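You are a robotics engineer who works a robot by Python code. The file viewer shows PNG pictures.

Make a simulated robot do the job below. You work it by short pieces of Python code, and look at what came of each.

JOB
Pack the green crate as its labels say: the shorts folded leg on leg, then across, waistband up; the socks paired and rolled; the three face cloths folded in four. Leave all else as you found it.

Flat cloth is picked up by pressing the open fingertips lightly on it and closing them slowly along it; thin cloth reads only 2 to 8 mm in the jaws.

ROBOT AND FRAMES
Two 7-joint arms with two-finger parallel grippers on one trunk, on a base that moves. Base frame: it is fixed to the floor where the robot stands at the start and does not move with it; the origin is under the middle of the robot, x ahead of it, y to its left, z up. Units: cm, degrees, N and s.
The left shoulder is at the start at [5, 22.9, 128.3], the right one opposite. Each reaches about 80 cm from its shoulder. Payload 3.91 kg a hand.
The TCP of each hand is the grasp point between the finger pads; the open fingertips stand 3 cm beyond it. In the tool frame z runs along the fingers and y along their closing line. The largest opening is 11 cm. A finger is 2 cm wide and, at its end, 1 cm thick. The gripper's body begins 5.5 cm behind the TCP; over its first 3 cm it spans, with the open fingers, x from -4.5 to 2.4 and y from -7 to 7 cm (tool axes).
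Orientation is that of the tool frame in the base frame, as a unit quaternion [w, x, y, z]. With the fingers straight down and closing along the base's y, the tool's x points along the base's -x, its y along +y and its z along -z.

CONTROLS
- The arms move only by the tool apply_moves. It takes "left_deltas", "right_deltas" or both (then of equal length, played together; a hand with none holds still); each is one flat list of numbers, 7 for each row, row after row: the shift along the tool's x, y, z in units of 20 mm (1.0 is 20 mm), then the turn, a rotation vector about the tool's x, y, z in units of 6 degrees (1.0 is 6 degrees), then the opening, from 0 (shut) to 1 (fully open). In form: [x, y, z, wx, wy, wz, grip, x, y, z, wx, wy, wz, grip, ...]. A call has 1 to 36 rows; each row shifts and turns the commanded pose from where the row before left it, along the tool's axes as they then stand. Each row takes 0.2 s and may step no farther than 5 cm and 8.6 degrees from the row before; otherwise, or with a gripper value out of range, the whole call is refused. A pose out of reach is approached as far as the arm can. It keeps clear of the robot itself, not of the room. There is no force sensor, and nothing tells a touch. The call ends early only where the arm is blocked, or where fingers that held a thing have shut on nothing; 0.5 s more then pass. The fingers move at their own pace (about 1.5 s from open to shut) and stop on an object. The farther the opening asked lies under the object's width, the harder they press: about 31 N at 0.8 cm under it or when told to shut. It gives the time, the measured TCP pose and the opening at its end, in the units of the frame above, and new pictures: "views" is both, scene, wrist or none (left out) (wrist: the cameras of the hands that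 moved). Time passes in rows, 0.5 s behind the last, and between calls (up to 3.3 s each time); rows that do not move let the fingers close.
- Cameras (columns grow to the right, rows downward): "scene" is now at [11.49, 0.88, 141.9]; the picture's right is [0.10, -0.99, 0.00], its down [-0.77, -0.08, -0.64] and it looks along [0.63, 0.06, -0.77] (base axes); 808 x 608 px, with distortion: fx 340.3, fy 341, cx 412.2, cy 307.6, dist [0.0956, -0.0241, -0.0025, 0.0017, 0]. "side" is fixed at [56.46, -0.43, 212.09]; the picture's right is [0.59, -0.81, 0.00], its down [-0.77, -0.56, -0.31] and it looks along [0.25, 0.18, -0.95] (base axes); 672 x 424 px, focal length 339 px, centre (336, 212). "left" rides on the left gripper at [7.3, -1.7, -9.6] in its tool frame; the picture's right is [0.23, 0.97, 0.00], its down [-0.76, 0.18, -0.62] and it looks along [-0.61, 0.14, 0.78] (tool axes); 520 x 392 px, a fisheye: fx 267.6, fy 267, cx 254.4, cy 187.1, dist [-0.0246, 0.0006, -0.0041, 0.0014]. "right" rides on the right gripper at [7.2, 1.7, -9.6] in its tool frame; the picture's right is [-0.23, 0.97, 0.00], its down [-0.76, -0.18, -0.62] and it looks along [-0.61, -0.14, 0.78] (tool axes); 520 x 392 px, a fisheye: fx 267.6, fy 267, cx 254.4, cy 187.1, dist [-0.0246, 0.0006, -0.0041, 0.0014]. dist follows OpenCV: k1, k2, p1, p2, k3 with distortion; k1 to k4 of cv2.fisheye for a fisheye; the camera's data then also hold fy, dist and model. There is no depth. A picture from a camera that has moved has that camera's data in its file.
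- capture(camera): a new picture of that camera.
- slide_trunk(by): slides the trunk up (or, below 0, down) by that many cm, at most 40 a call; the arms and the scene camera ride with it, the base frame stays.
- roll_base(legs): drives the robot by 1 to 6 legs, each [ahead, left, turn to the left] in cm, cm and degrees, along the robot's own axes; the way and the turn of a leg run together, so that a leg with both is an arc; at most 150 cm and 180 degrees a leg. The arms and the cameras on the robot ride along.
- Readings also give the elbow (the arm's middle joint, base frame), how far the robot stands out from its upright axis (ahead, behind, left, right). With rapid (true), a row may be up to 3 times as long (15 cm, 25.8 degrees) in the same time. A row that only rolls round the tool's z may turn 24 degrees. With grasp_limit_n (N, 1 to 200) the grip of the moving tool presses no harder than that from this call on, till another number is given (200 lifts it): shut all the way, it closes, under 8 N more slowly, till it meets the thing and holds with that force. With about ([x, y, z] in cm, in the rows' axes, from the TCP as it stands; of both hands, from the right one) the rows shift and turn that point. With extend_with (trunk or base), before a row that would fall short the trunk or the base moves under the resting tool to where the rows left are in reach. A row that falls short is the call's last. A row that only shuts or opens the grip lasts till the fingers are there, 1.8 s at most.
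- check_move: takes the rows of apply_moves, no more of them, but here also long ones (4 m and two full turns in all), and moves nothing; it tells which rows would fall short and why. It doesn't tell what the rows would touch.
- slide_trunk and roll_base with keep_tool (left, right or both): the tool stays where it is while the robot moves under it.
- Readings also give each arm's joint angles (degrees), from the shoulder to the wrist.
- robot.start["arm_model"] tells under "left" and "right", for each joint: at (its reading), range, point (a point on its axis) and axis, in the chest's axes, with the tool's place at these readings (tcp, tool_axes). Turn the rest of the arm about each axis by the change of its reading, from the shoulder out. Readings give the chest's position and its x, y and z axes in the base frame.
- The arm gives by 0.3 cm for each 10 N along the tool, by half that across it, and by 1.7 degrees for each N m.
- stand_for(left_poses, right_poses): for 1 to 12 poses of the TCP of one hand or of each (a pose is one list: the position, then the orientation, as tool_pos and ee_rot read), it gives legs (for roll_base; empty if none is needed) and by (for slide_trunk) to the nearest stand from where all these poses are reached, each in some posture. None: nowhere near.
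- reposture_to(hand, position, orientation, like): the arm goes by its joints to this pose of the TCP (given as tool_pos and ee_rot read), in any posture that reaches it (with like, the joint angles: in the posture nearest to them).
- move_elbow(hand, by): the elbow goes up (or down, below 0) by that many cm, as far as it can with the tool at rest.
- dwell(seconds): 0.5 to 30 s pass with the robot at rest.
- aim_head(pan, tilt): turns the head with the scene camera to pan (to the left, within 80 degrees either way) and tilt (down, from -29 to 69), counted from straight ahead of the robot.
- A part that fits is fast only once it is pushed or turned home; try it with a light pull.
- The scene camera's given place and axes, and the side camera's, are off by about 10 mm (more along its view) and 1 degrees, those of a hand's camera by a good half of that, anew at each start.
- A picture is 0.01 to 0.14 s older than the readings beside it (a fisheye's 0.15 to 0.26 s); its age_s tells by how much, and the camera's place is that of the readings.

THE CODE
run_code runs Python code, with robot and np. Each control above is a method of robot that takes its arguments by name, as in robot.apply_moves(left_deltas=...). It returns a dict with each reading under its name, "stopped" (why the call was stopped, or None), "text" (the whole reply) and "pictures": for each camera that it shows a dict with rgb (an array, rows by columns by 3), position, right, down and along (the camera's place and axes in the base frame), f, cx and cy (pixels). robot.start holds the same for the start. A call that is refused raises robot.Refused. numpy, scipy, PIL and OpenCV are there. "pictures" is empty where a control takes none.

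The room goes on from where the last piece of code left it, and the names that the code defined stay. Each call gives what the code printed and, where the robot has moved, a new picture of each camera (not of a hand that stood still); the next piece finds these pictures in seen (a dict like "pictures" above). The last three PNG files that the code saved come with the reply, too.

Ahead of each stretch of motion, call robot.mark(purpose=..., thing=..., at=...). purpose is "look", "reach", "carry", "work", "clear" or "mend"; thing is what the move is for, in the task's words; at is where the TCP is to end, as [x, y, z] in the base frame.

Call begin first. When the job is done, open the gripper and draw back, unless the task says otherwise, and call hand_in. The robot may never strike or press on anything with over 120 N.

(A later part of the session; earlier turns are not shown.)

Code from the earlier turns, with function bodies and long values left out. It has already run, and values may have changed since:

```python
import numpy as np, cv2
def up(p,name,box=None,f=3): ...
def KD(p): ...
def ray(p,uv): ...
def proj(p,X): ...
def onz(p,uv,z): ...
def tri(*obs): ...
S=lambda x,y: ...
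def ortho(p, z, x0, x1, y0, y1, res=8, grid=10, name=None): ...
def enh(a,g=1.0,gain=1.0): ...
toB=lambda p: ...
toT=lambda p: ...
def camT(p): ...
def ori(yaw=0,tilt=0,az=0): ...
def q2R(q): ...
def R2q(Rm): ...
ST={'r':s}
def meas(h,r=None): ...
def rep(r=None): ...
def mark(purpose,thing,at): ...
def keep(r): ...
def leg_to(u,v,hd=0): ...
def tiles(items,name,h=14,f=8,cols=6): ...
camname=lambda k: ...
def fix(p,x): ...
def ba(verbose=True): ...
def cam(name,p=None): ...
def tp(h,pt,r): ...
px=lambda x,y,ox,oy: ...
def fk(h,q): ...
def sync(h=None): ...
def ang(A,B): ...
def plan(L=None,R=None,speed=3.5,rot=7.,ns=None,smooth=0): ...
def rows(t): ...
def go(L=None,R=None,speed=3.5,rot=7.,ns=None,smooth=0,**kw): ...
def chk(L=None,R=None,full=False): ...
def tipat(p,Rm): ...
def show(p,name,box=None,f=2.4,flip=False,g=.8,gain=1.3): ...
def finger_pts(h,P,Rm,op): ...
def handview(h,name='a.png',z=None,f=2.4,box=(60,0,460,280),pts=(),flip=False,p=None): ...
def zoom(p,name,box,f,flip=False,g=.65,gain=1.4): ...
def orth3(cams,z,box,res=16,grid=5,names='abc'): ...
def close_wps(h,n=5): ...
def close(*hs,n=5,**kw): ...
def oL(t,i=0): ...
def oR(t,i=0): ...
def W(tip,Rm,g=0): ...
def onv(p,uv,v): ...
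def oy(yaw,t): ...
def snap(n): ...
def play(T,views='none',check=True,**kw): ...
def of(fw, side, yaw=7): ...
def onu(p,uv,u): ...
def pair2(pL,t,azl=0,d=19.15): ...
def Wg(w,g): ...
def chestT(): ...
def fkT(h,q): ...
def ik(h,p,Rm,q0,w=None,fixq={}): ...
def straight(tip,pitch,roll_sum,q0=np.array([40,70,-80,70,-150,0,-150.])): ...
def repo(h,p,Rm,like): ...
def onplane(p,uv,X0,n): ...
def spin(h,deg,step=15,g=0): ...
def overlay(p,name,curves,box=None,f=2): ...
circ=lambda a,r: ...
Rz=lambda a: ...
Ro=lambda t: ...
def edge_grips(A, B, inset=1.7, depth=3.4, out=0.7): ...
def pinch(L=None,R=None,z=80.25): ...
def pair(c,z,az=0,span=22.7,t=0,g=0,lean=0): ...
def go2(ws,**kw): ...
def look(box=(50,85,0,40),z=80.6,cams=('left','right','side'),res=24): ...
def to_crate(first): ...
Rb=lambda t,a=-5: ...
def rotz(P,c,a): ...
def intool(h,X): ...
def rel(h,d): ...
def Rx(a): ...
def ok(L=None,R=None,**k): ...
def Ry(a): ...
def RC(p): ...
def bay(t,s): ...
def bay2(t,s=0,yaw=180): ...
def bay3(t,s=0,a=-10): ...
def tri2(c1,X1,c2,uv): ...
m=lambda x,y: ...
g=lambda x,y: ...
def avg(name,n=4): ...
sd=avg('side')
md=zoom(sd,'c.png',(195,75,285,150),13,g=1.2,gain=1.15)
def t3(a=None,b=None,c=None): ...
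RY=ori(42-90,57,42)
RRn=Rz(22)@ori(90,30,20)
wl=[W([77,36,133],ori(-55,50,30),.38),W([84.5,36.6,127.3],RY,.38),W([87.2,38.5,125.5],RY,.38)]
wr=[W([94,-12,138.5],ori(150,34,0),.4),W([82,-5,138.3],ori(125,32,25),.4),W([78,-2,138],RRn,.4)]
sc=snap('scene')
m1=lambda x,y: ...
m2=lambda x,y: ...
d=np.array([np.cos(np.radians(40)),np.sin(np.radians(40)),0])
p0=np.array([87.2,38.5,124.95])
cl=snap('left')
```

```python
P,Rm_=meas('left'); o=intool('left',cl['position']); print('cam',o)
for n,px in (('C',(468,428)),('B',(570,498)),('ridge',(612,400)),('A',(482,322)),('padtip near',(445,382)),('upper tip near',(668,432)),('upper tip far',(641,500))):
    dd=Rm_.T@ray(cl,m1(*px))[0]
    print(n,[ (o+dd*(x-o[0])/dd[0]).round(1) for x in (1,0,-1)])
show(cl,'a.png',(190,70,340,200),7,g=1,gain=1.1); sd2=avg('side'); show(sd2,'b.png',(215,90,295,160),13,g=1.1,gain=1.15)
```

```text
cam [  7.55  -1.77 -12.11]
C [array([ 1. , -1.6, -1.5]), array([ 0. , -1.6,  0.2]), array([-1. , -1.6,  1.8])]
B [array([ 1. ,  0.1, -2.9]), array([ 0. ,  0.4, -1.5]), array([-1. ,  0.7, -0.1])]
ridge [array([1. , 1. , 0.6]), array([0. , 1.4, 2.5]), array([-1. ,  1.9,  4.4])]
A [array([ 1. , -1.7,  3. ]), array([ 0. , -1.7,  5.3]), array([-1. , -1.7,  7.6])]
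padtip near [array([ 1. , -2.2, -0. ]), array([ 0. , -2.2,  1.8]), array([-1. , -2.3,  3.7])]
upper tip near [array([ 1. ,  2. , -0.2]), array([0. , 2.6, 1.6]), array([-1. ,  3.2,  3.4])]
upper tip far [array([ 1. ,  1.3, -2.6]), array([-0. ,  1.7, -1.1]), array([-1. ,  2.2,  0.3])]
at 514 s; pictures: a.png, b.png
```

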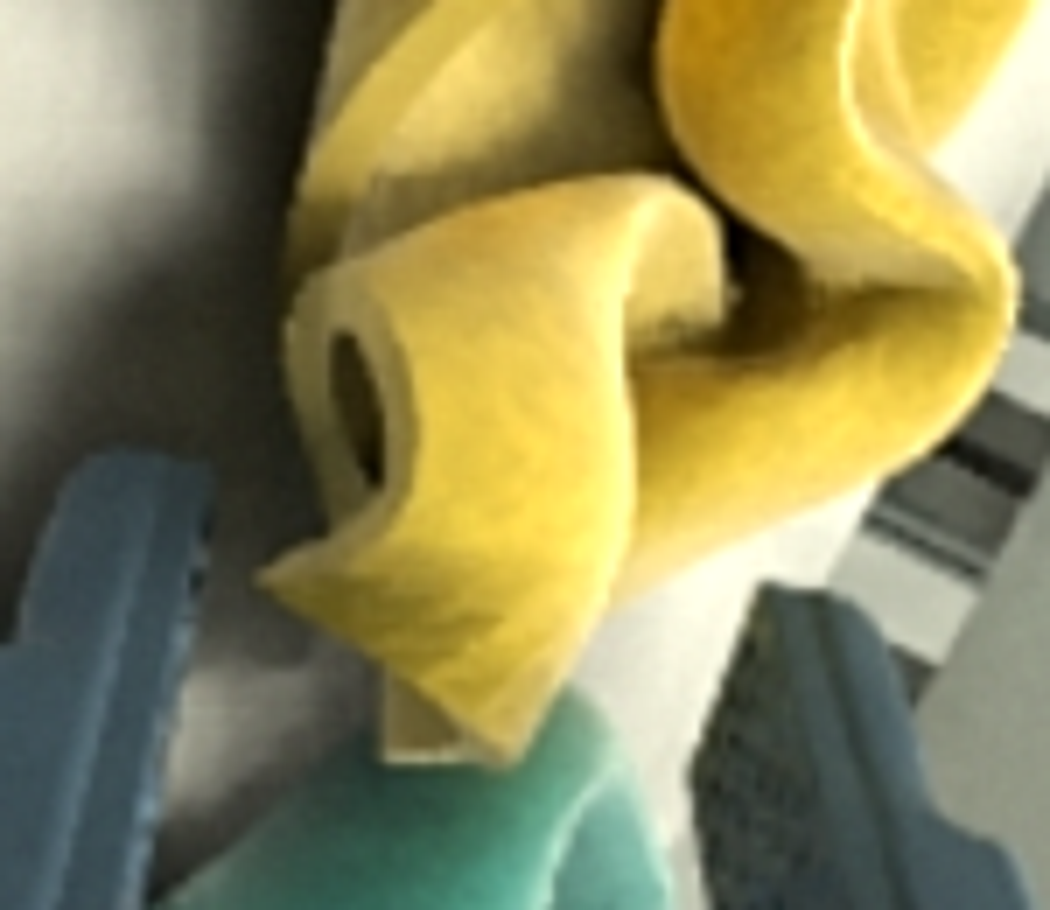

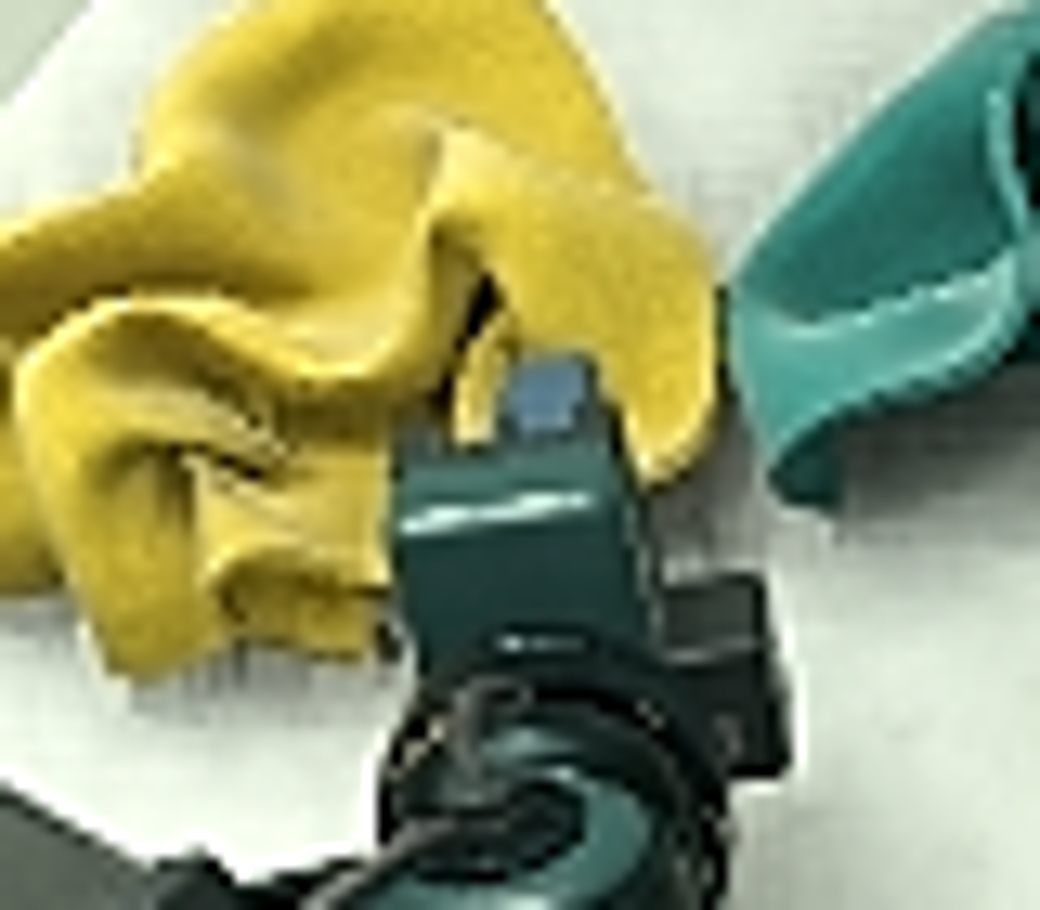

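```python
go(L=[W(p0+d*7.1+[0,0,.1],RY,.38),(None,None,0)],speed=1.1); rep()
cl=snap('left'); show(cl,'a.png',(150,30,380,240),5,g=1,gain=1.1)
```

```text
left tcp [ 90.74  41.41 126.7 ] tip [ 92.61  43.1  125.07] z [ 0.62  0.56 -0.54] y [0.4  0.36 0.84] open 0.38 elb [ 51.  41. 140.] q [ 115.   -5. -124.   51.   74.  -65.   -6.]
right tcp [ 76.91  -3.05 140.72] tip [ 78.03  -2.04 138.13] z [ 0.37  0.34 -0.86] y [-0.83 -0.29 -0.47] open 4.23 elb [ 60. -30. 138.] q [ 132.   68.  -84.  102.  107. -101.  -50.]
t 515.4 chest [ 27.   11.7 128.3] head 22.0 out [74.0, 30.0, 30.0, 57.0]
at 515 s; pictures: scene, left, side, a.png
```

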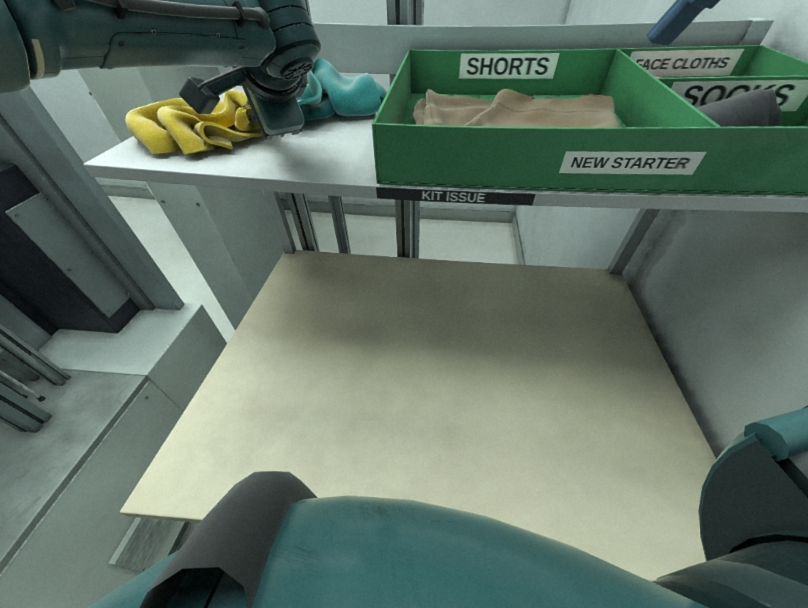

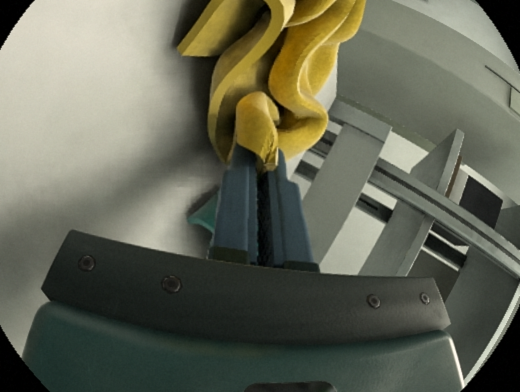

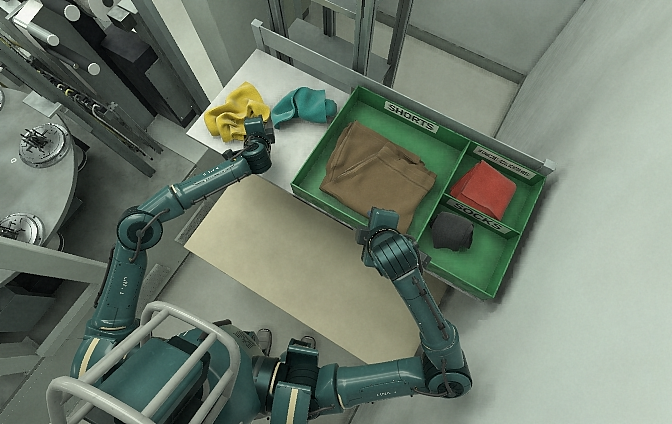

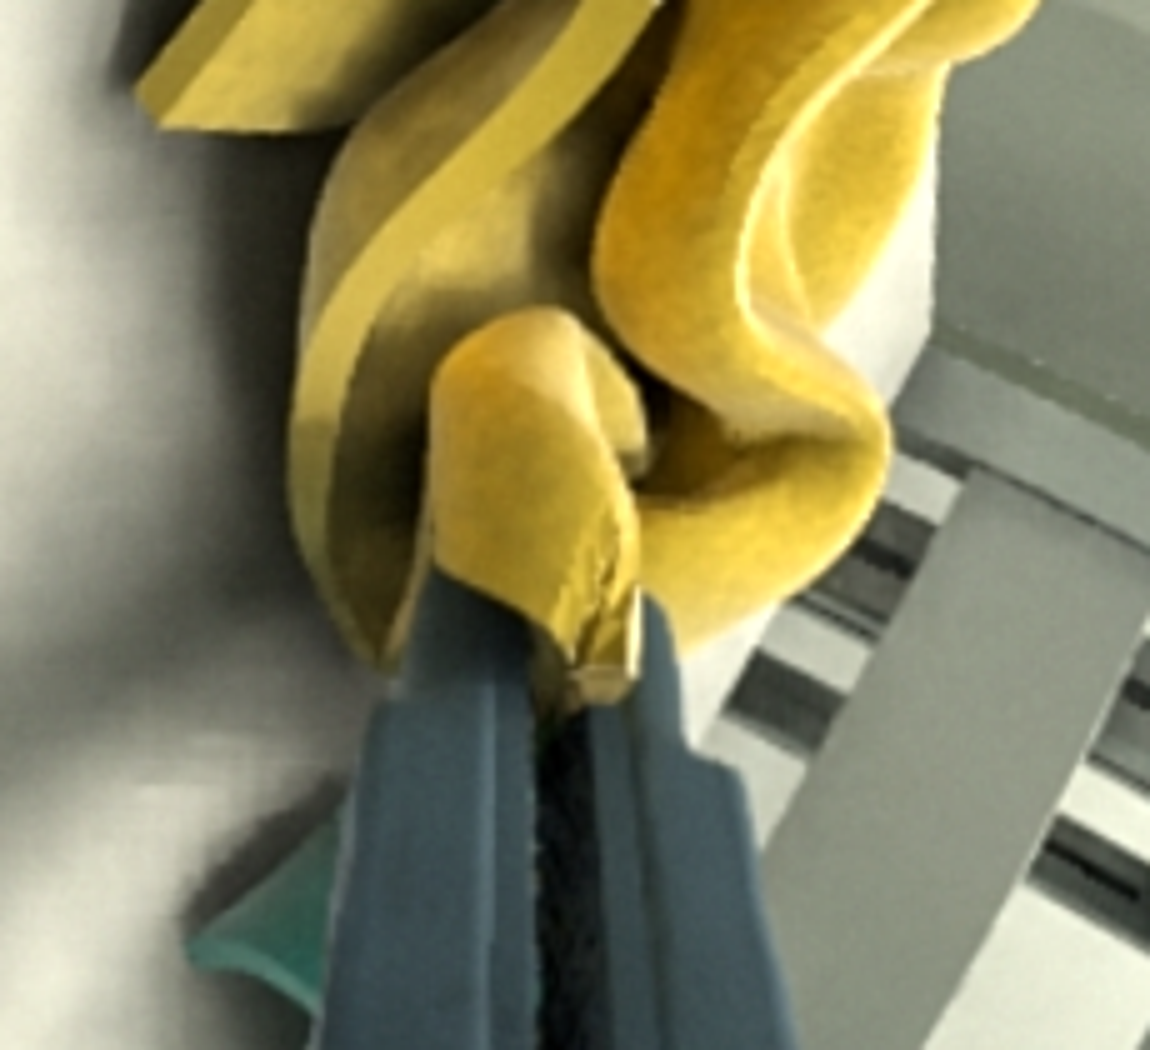

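```python
RH=Rz(22)@ori(-90,22,-20)
wl=[W([89.5,42,131],ori(-52,52,38),0),W([82,39,139],ori(-58,42,25),0),W([70,33,138],ori(-65,30,8),0),W([67,30,124],RH,0)]
print(ok(L=wl))
mark('carry','yellow face cloth to the table',tipat([57,24,124],ori(-90,22,-20)))
go(L=wl,speed=[2.5,3,3,3],smooth=1); rep()
leg=leg_to(13.2,23.1,0); print(leg)
r=keep(robot.roll_base(legs=[leg])); sync(); rep()
```

```text
(True, 'every row is in reach')
left tcp [ 65.8   30.02 126.71] tip [ 66.94  30.07 123.93] z [ 0.38  0.02 -0.93] y [0.86 0.37 0.36] open 0.35 elb [ 40.  53. 147.] q [ 130.   24. -104.  107.  106.  -72.   -9.]
right tcp [ 76.87  -3.04 140.72] tip [ 77.99  -2.03 138.13] z [ 0.37  0.34 -0.86] y [-0.83 -0.29 -0.47] open 4.23 elb [ 60. -30. 138.] q [ 132.   68.  -84.  102.  107. -101.  -50.]
t 519.4 chest [ 26.9  11.7 128.3] head 22.0 out [46.0, 30.0, 39.0, 57.0]
[-11.37374958985563, 13.856183216694234, -22.0]
left tcp [ 56.09  25.58 126.81] tip [ 57.16  25.21 124.03] z [ 0.36 -0.12 -0.93] y [0.93 0.03 0.36] open 0.35 elb [ 41.  57. 147.] q [ 130.   24. -104.  107.  106.  -72.   -9.]
right tcp [ 54.05  -9.21 140.71] tip [ 55.46  -8.69 138.12] z [ 0.47  0.17 -0.86] y [-0.88  0.04 -0.47] open 4.23 elb [ 28. -28. 137.] q [ 132.   68.  -84.  102.  107. -101.  -50.]
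t 521.6 chest [ 13.2  23.1 128.3] head 0.2 out [46.0, 30.0, 39.0, 57.0]
at 522 s; pictures: scene, right, left, side
```

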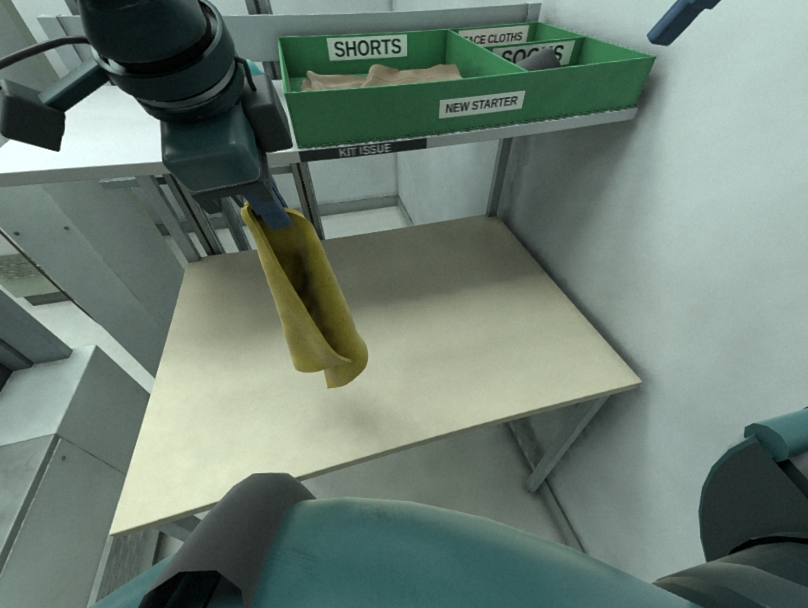

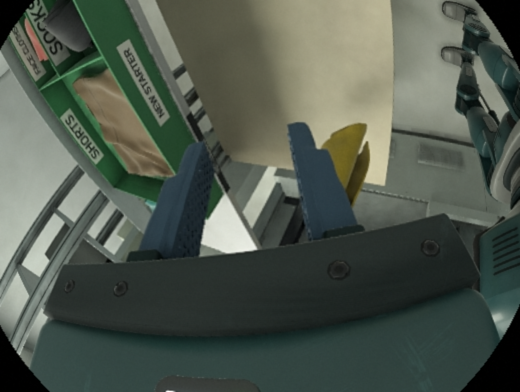

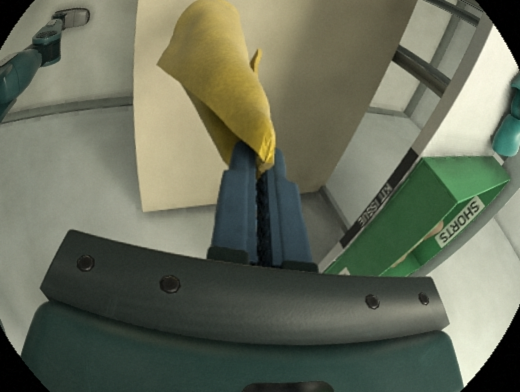

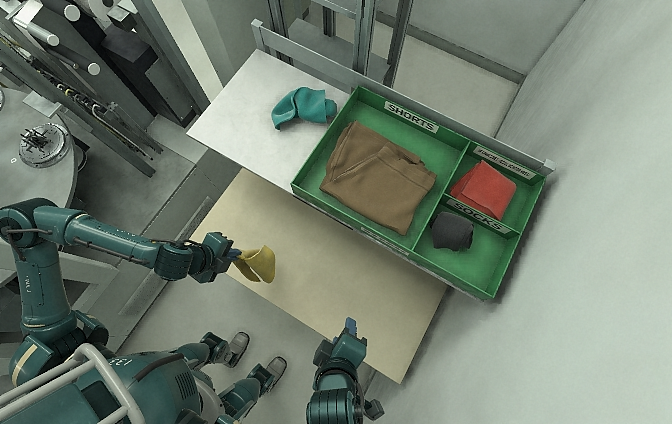

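```python
cl=avg('left',3); sc=avg('scene',3); sd=avg('side',3); cr=avg('right',3)
ms=zoom(sc,'a.png',(220,180,400,400),5,g=.7,gain=1.5); ml=zoom(cl,'b.png',(130,0,330,200),5,g=.8,gain=1.3)
md=zoom(sd,'c.png',(210,225,295,300),12,g=.9,gain=1.3)
```

```text
at 526 s; pictures: a.png, b.png, c.png
```

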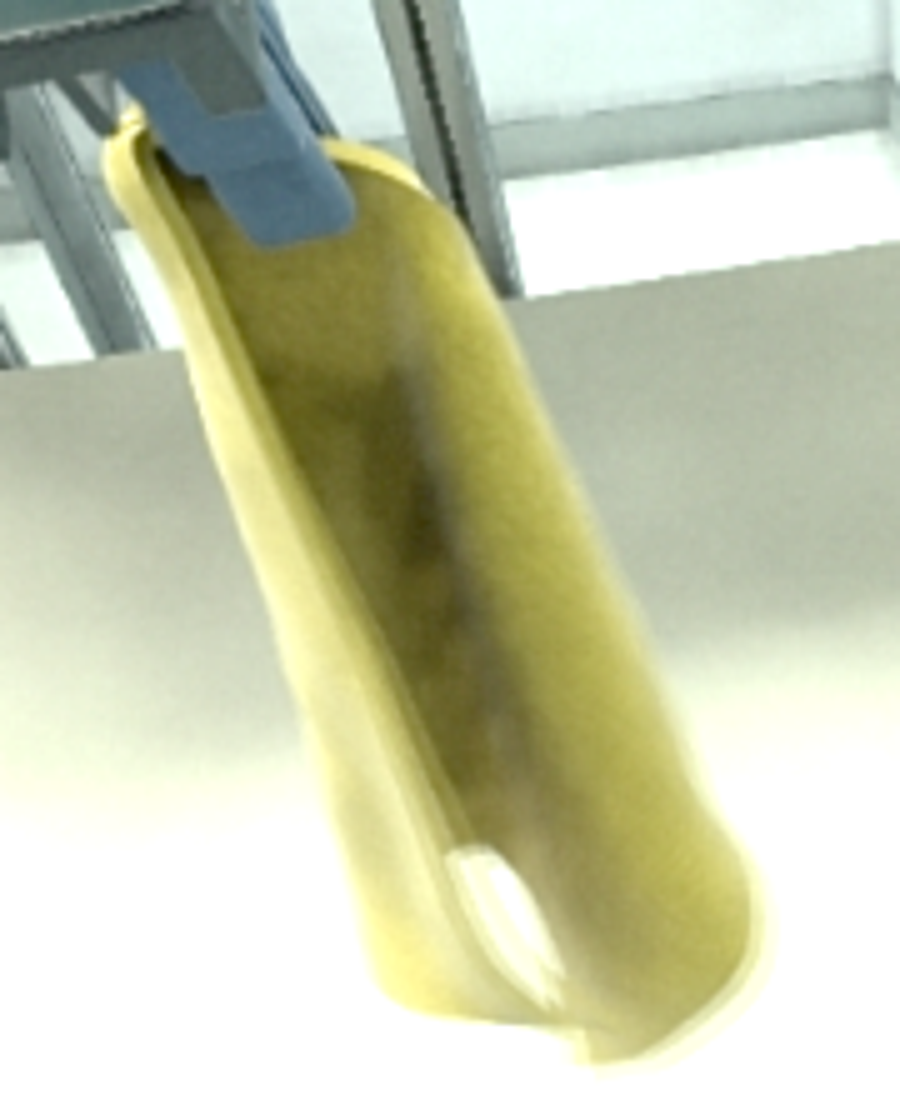

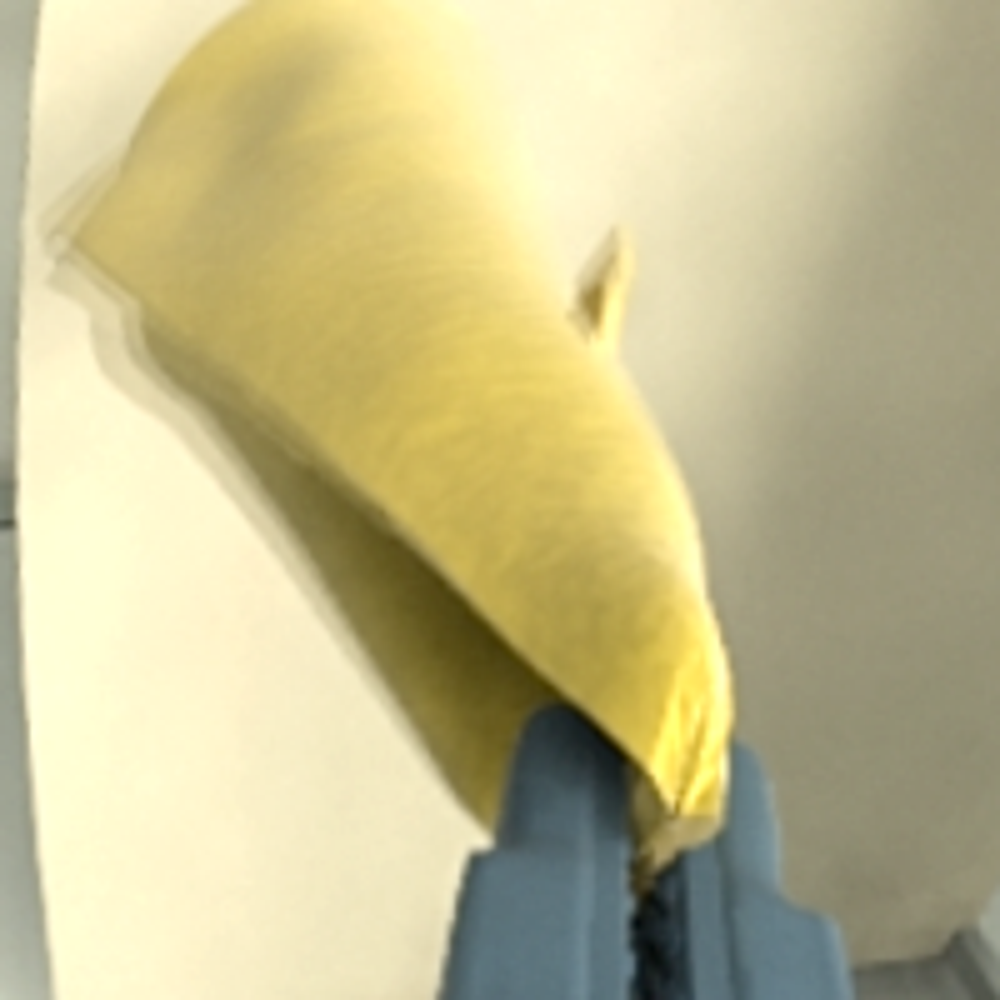

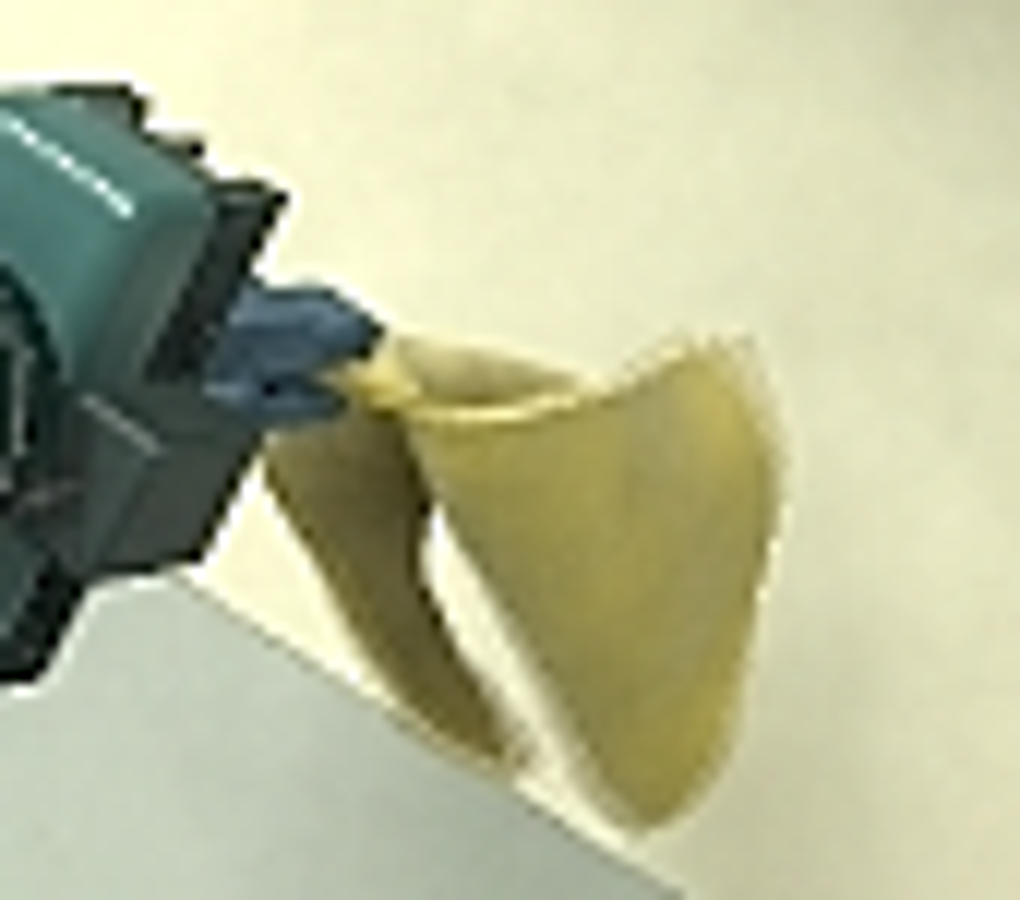

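```python
cl=snap('left'); sc=snap('scene'); sd=snap('side'); cr=snap('right')
ms=zoom(sc,'a.png',(220,180,400,400),5,g=.85,gain=1.2); ml=zoom(cl,'b.png',(130,0,330,200),5,g=.9,gain=1.15)
mr=zoom(cr,'c.png',(290,100,400,220),8,g=.8,gain=1.3)
sc2=snap('scene'); print(np.abs(sc2['rgb'][300:400,280:380].astype(float)-sc['rgb'][300:400,280:380]).mean())
```

```text
4.313666666666666
at 530 s; pictures: a.png, b.png, c.png
```

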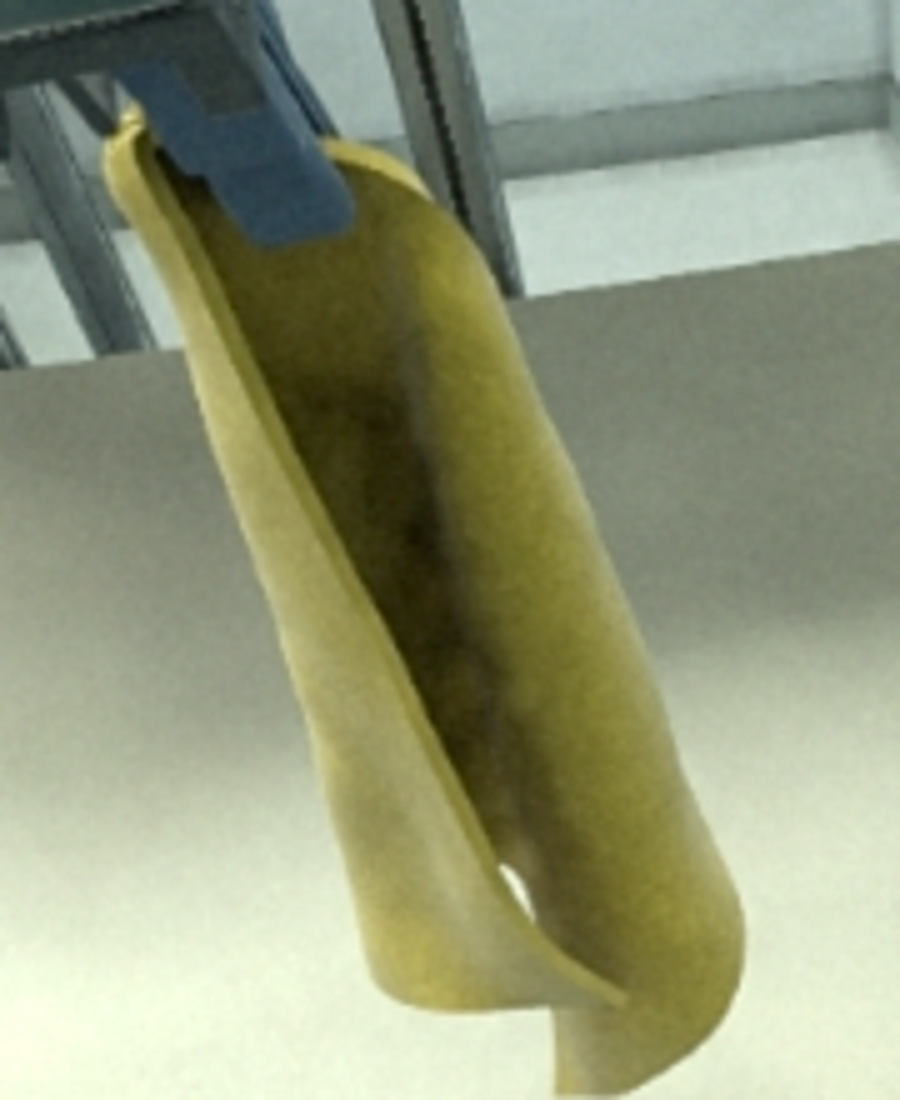

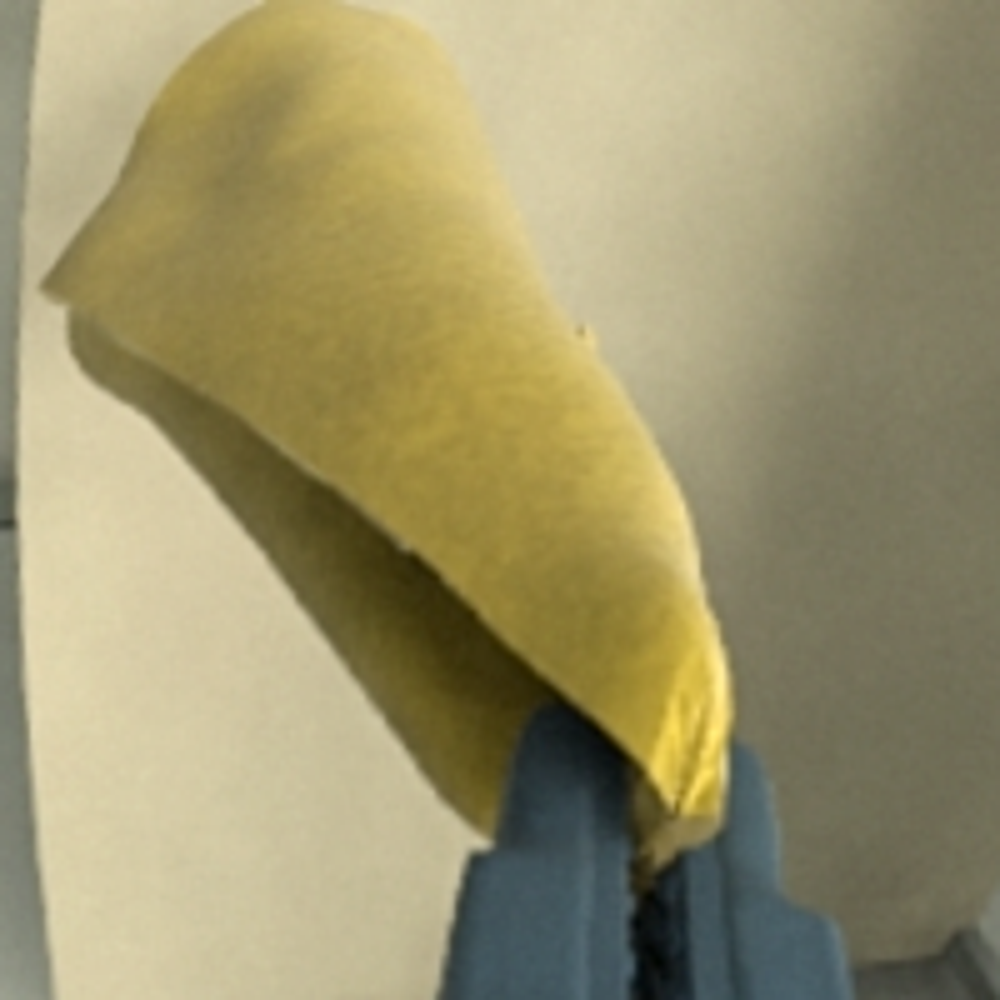

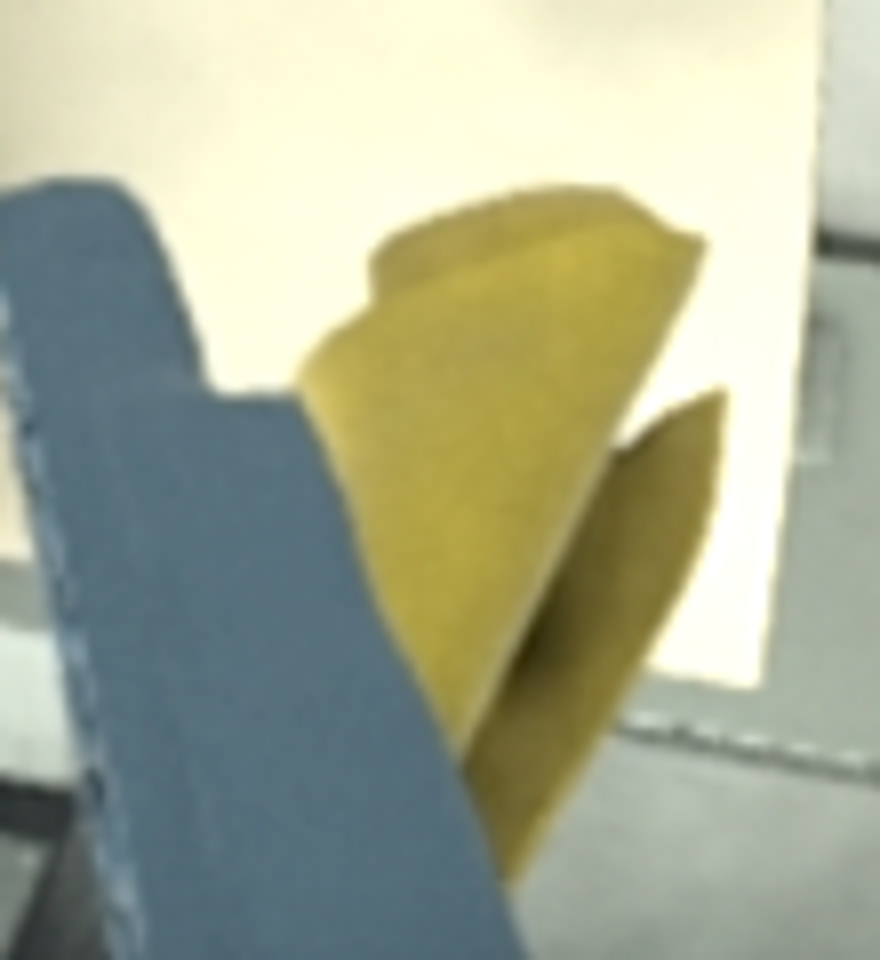

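```python
def ymask(a):
    a=a.astype(float); return (a[...,0]>1.7*a[...,2])&(a[...,1]>1.5*a[...,2])
for i in range(5):
    p=snap('scene'); m_=ymask(p['rgb'])[330:420,270:400]; ys,xs=np.nonzero(m_); print(xs.mean().round(1),ys.mean().round(1),xs.max(),ys.max())
cl=snap('left'); sc=snap('scene'); sd=snap('side'); cr=snap('right')
ms=zoom(sc,'a.png',(270,310,390,410),9,g=.85,gain=1.2); md=zoom(sd,'b.png',(210,225,295,300),12,g=.9,gain=1.2)
mr=zoom(cr,'c.png',(290,100,400,220),8,g=.8,gain=1.3)
```

```text
61.1 28.1 98 67
61.1 28.0 98 67
61.1 28.1 98 67
61.2 28.0 98 67
61.0 28.1 98 67
at 534 s; pictures: a.png, b.png, c.png
```

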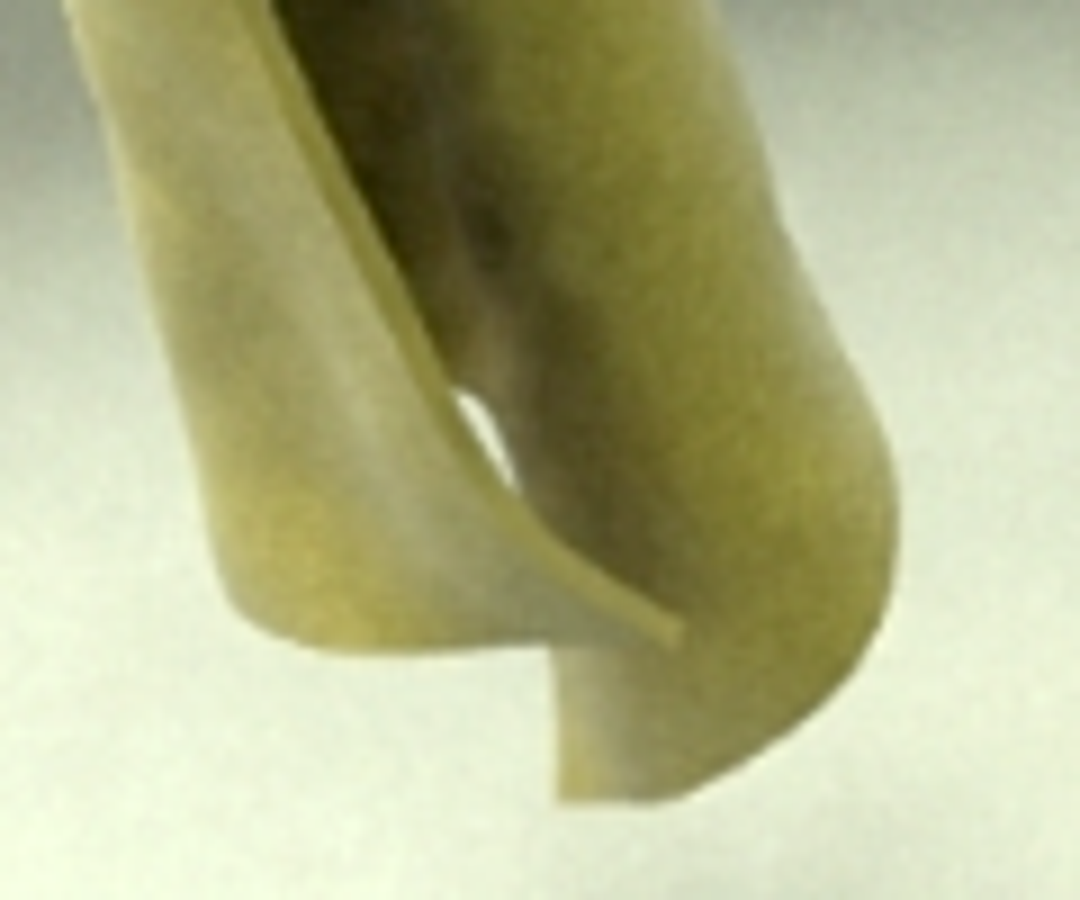

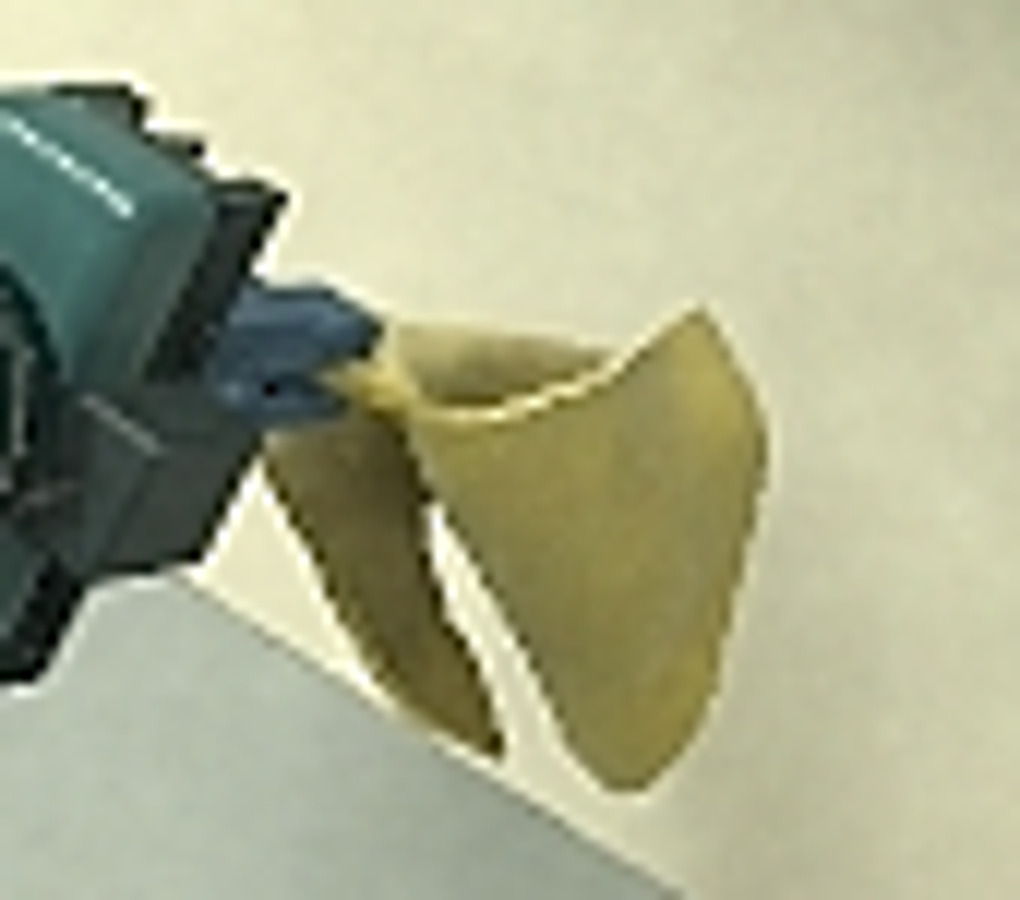

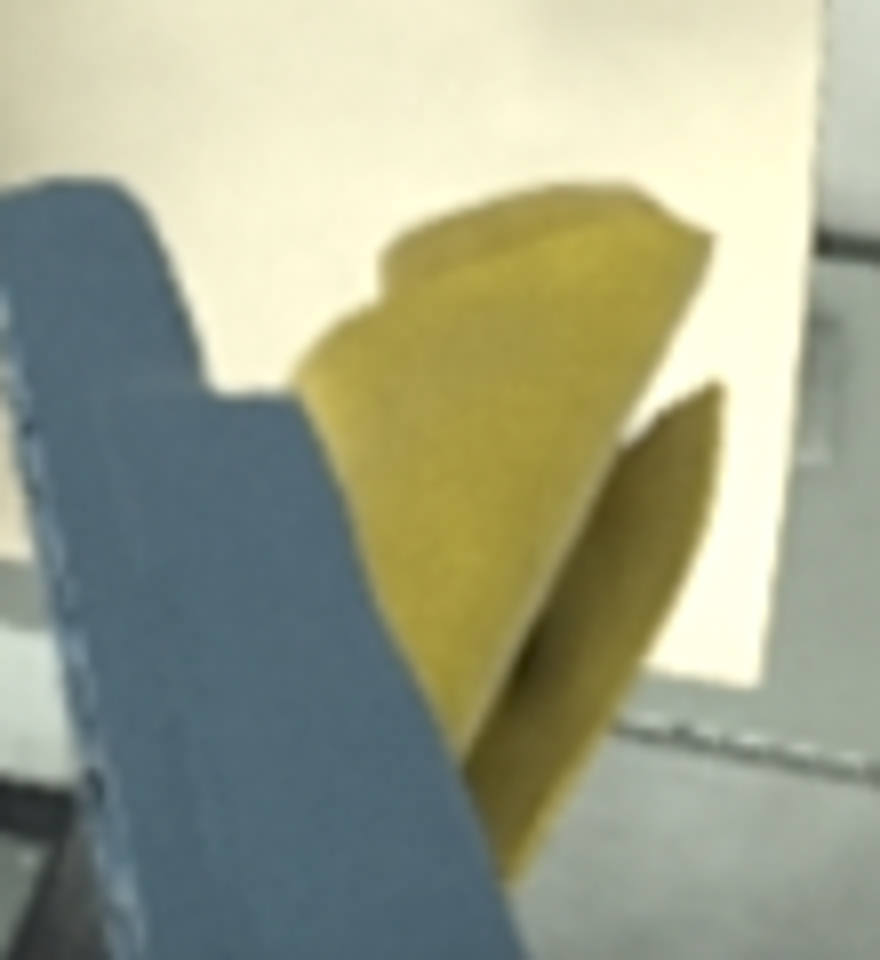

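```python
ml=zoom(cl,'a.png',(130,0,330,200),5,g=.9,gain=1.15)
print('CL',tri((sc,ms(680,635)),(sd,md(503,757)),(cr,mr(722,380))))
print('bottom',tri((sc,ms(560,803)),(cr,mr(385,260))))
print('front knee',tri((sc,ms(860,660)),(sd,md(640,790)),(cr,mr(712,235))))
print('CR',tri((sd,md(702,303)),(cr,mr(295,385))))
X=tri((sc,ms(680,635)),(sd,md(503,757)),(cr,mr(722,380)))[0]; print((proj(cl,X)[0]+.5-[130,0])*5)
X=tri((sd,md(702,303)),(cr,mr(295,385)))[0]; print((proj(cl,X)[0]+.5-[130,0])*5)
orth3([sd],101,(42,72,8,38),res=30,names='b')
```

```text
CL (array([ 50.91,  21.96, 102.57]), [array([ 0. , -0.4]), array([-1. ,  0.8]), array([-1.4, -0.8])])
bottom (array([59.81, 26.8 , 90.59]), [array([-11.2, -17.9]), array([11.6, -6.9])])
front knee (array([51.77, 19.29, 99.5 ]), [array([ 0.5, -1. ]), array([-1.9,  0.9]), array([-1.9, -1.7])])
CR (array([ 63.52,  24.42, 102.67]), [array([-1.5,  1.1]), array([-2.3, -1.1])])
[ 63.86 317.91]
[582.97 252.53]
at 534 s; pictures: a.png, b.png
```

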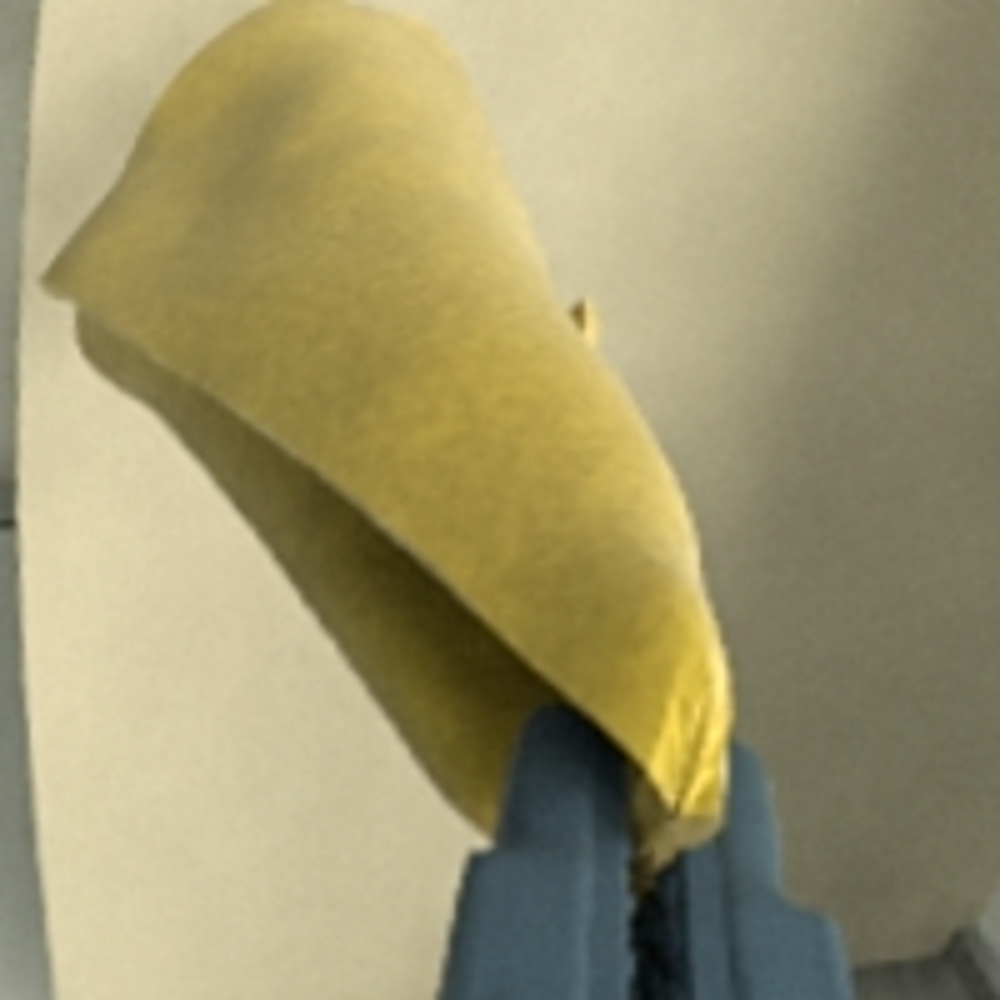

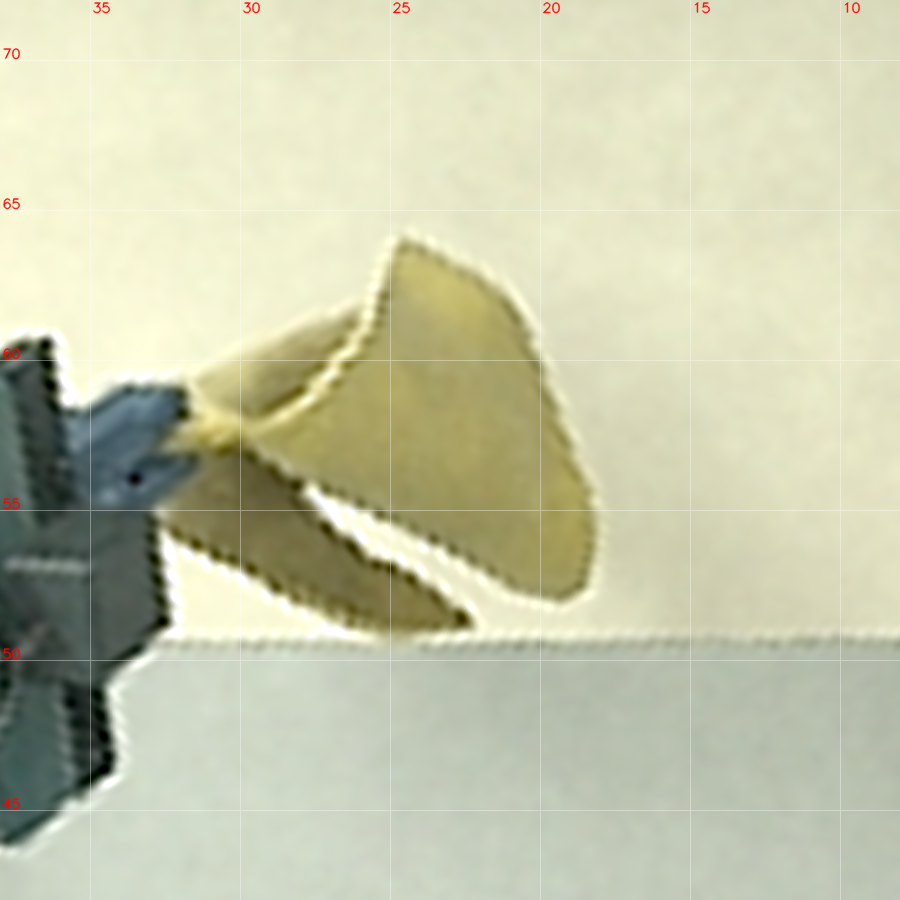

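```python
RG=ori(88,88,88)
wl=[W([58.5,25,122],ori(-165,10,-60),0),W([60,24,119.5],ori(-243,4,-120),0)]
wr=[W([62,3,118],ori(88,52,62),.35),W([54.5,10,99],RG,.33)]
qL=np.array(ST['r']['left_joint angles']); qR=np.array(ST['r']['right_joint angles'])
for h,ws,q in (('left',wl,qL),('right',wr,qR)):
    for w in ws:
        s=ik(h,w[0],w[1],q); print(s); q=s[0]
print(ok(L=wl,R=wr))
```

```text
(array([116.,  22., -95.,  93., 112., -84., -95.]), np.float64(0.0), np.float64(0.0), array([ 45.,  56., 141.]))
(array([  91.,   11.,  -66.,   81.,   90., -111., -172.]), np.float64(0.24), np.float64(0.4), array([ 49.,  50., 130.]))
(array([ 99.,  74., -95., 111., 121., -47., -61.]), np.float64(0.0), np.float64(0.0), array([ 29., -29., 130.]))
(array([  35.,   56.,  -66.,   87.,  164.,  -59., -118.]), np.float64(0.0), np.float64(0.0), array([ 30., -24., 113.]))
(True, 'every row is in reach')
at 534 s; pictures: scene, side
```

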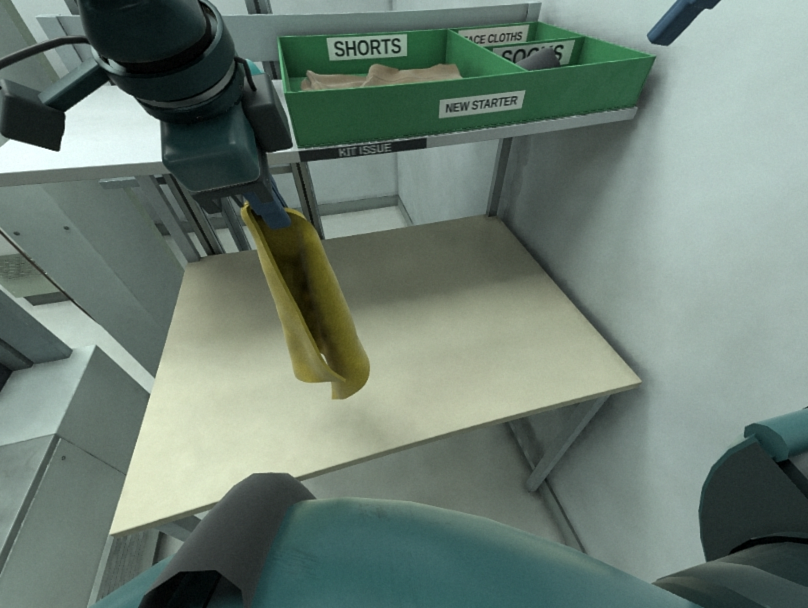

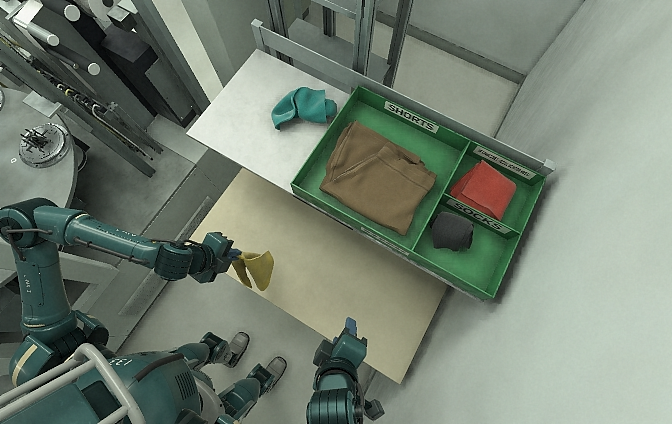

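```python
RG=ori(92,85,92)
wl=[W([58.5,25,122],ori(-160,10,-60),0),W([60,24.5,119.5],ori(-232,3,-90),0)]
wr=[W([62,3,118],ori(88,52,62),.35),W([56,9.5,99],RG,.33)]
print(ok(L=wl,R=wr))
mark('reach','yellow face cloth, second corner',tipat([55,22,98.5],RG))
go(L=wl,R=wr,speed=3,rot=6.5,smooth=1); rep()
```

```text
(True, 'every row is in reach')
left tcp [ 60.02  24.62 122.48] tip [ 60.03  24.47 119.48] z [ 0.   -0.05 -1.  ] y [-0.79 -0.61  0.03] open 0.35 elb [ 47.  52. 138.] q [ 109.   16.  -92.   83.  109.  -93. -164.]
right tcp [56.13  6.49 99.18] tip [56.04  9.48 98.93] z [-0.03  1.   -0.08] y [-1.   -0.03  0.  ] open 3.62 elb [ 31. -23. 113.] q [  38.   52.  -64.   81.  157.  -65. -112.]
t 538.7 chest [ 13.2  23.1 128.3] head 0.1 out [55.0, 30.0, 35.0, 53.0]
at 539 s; pictures: scene, right, left, side
```

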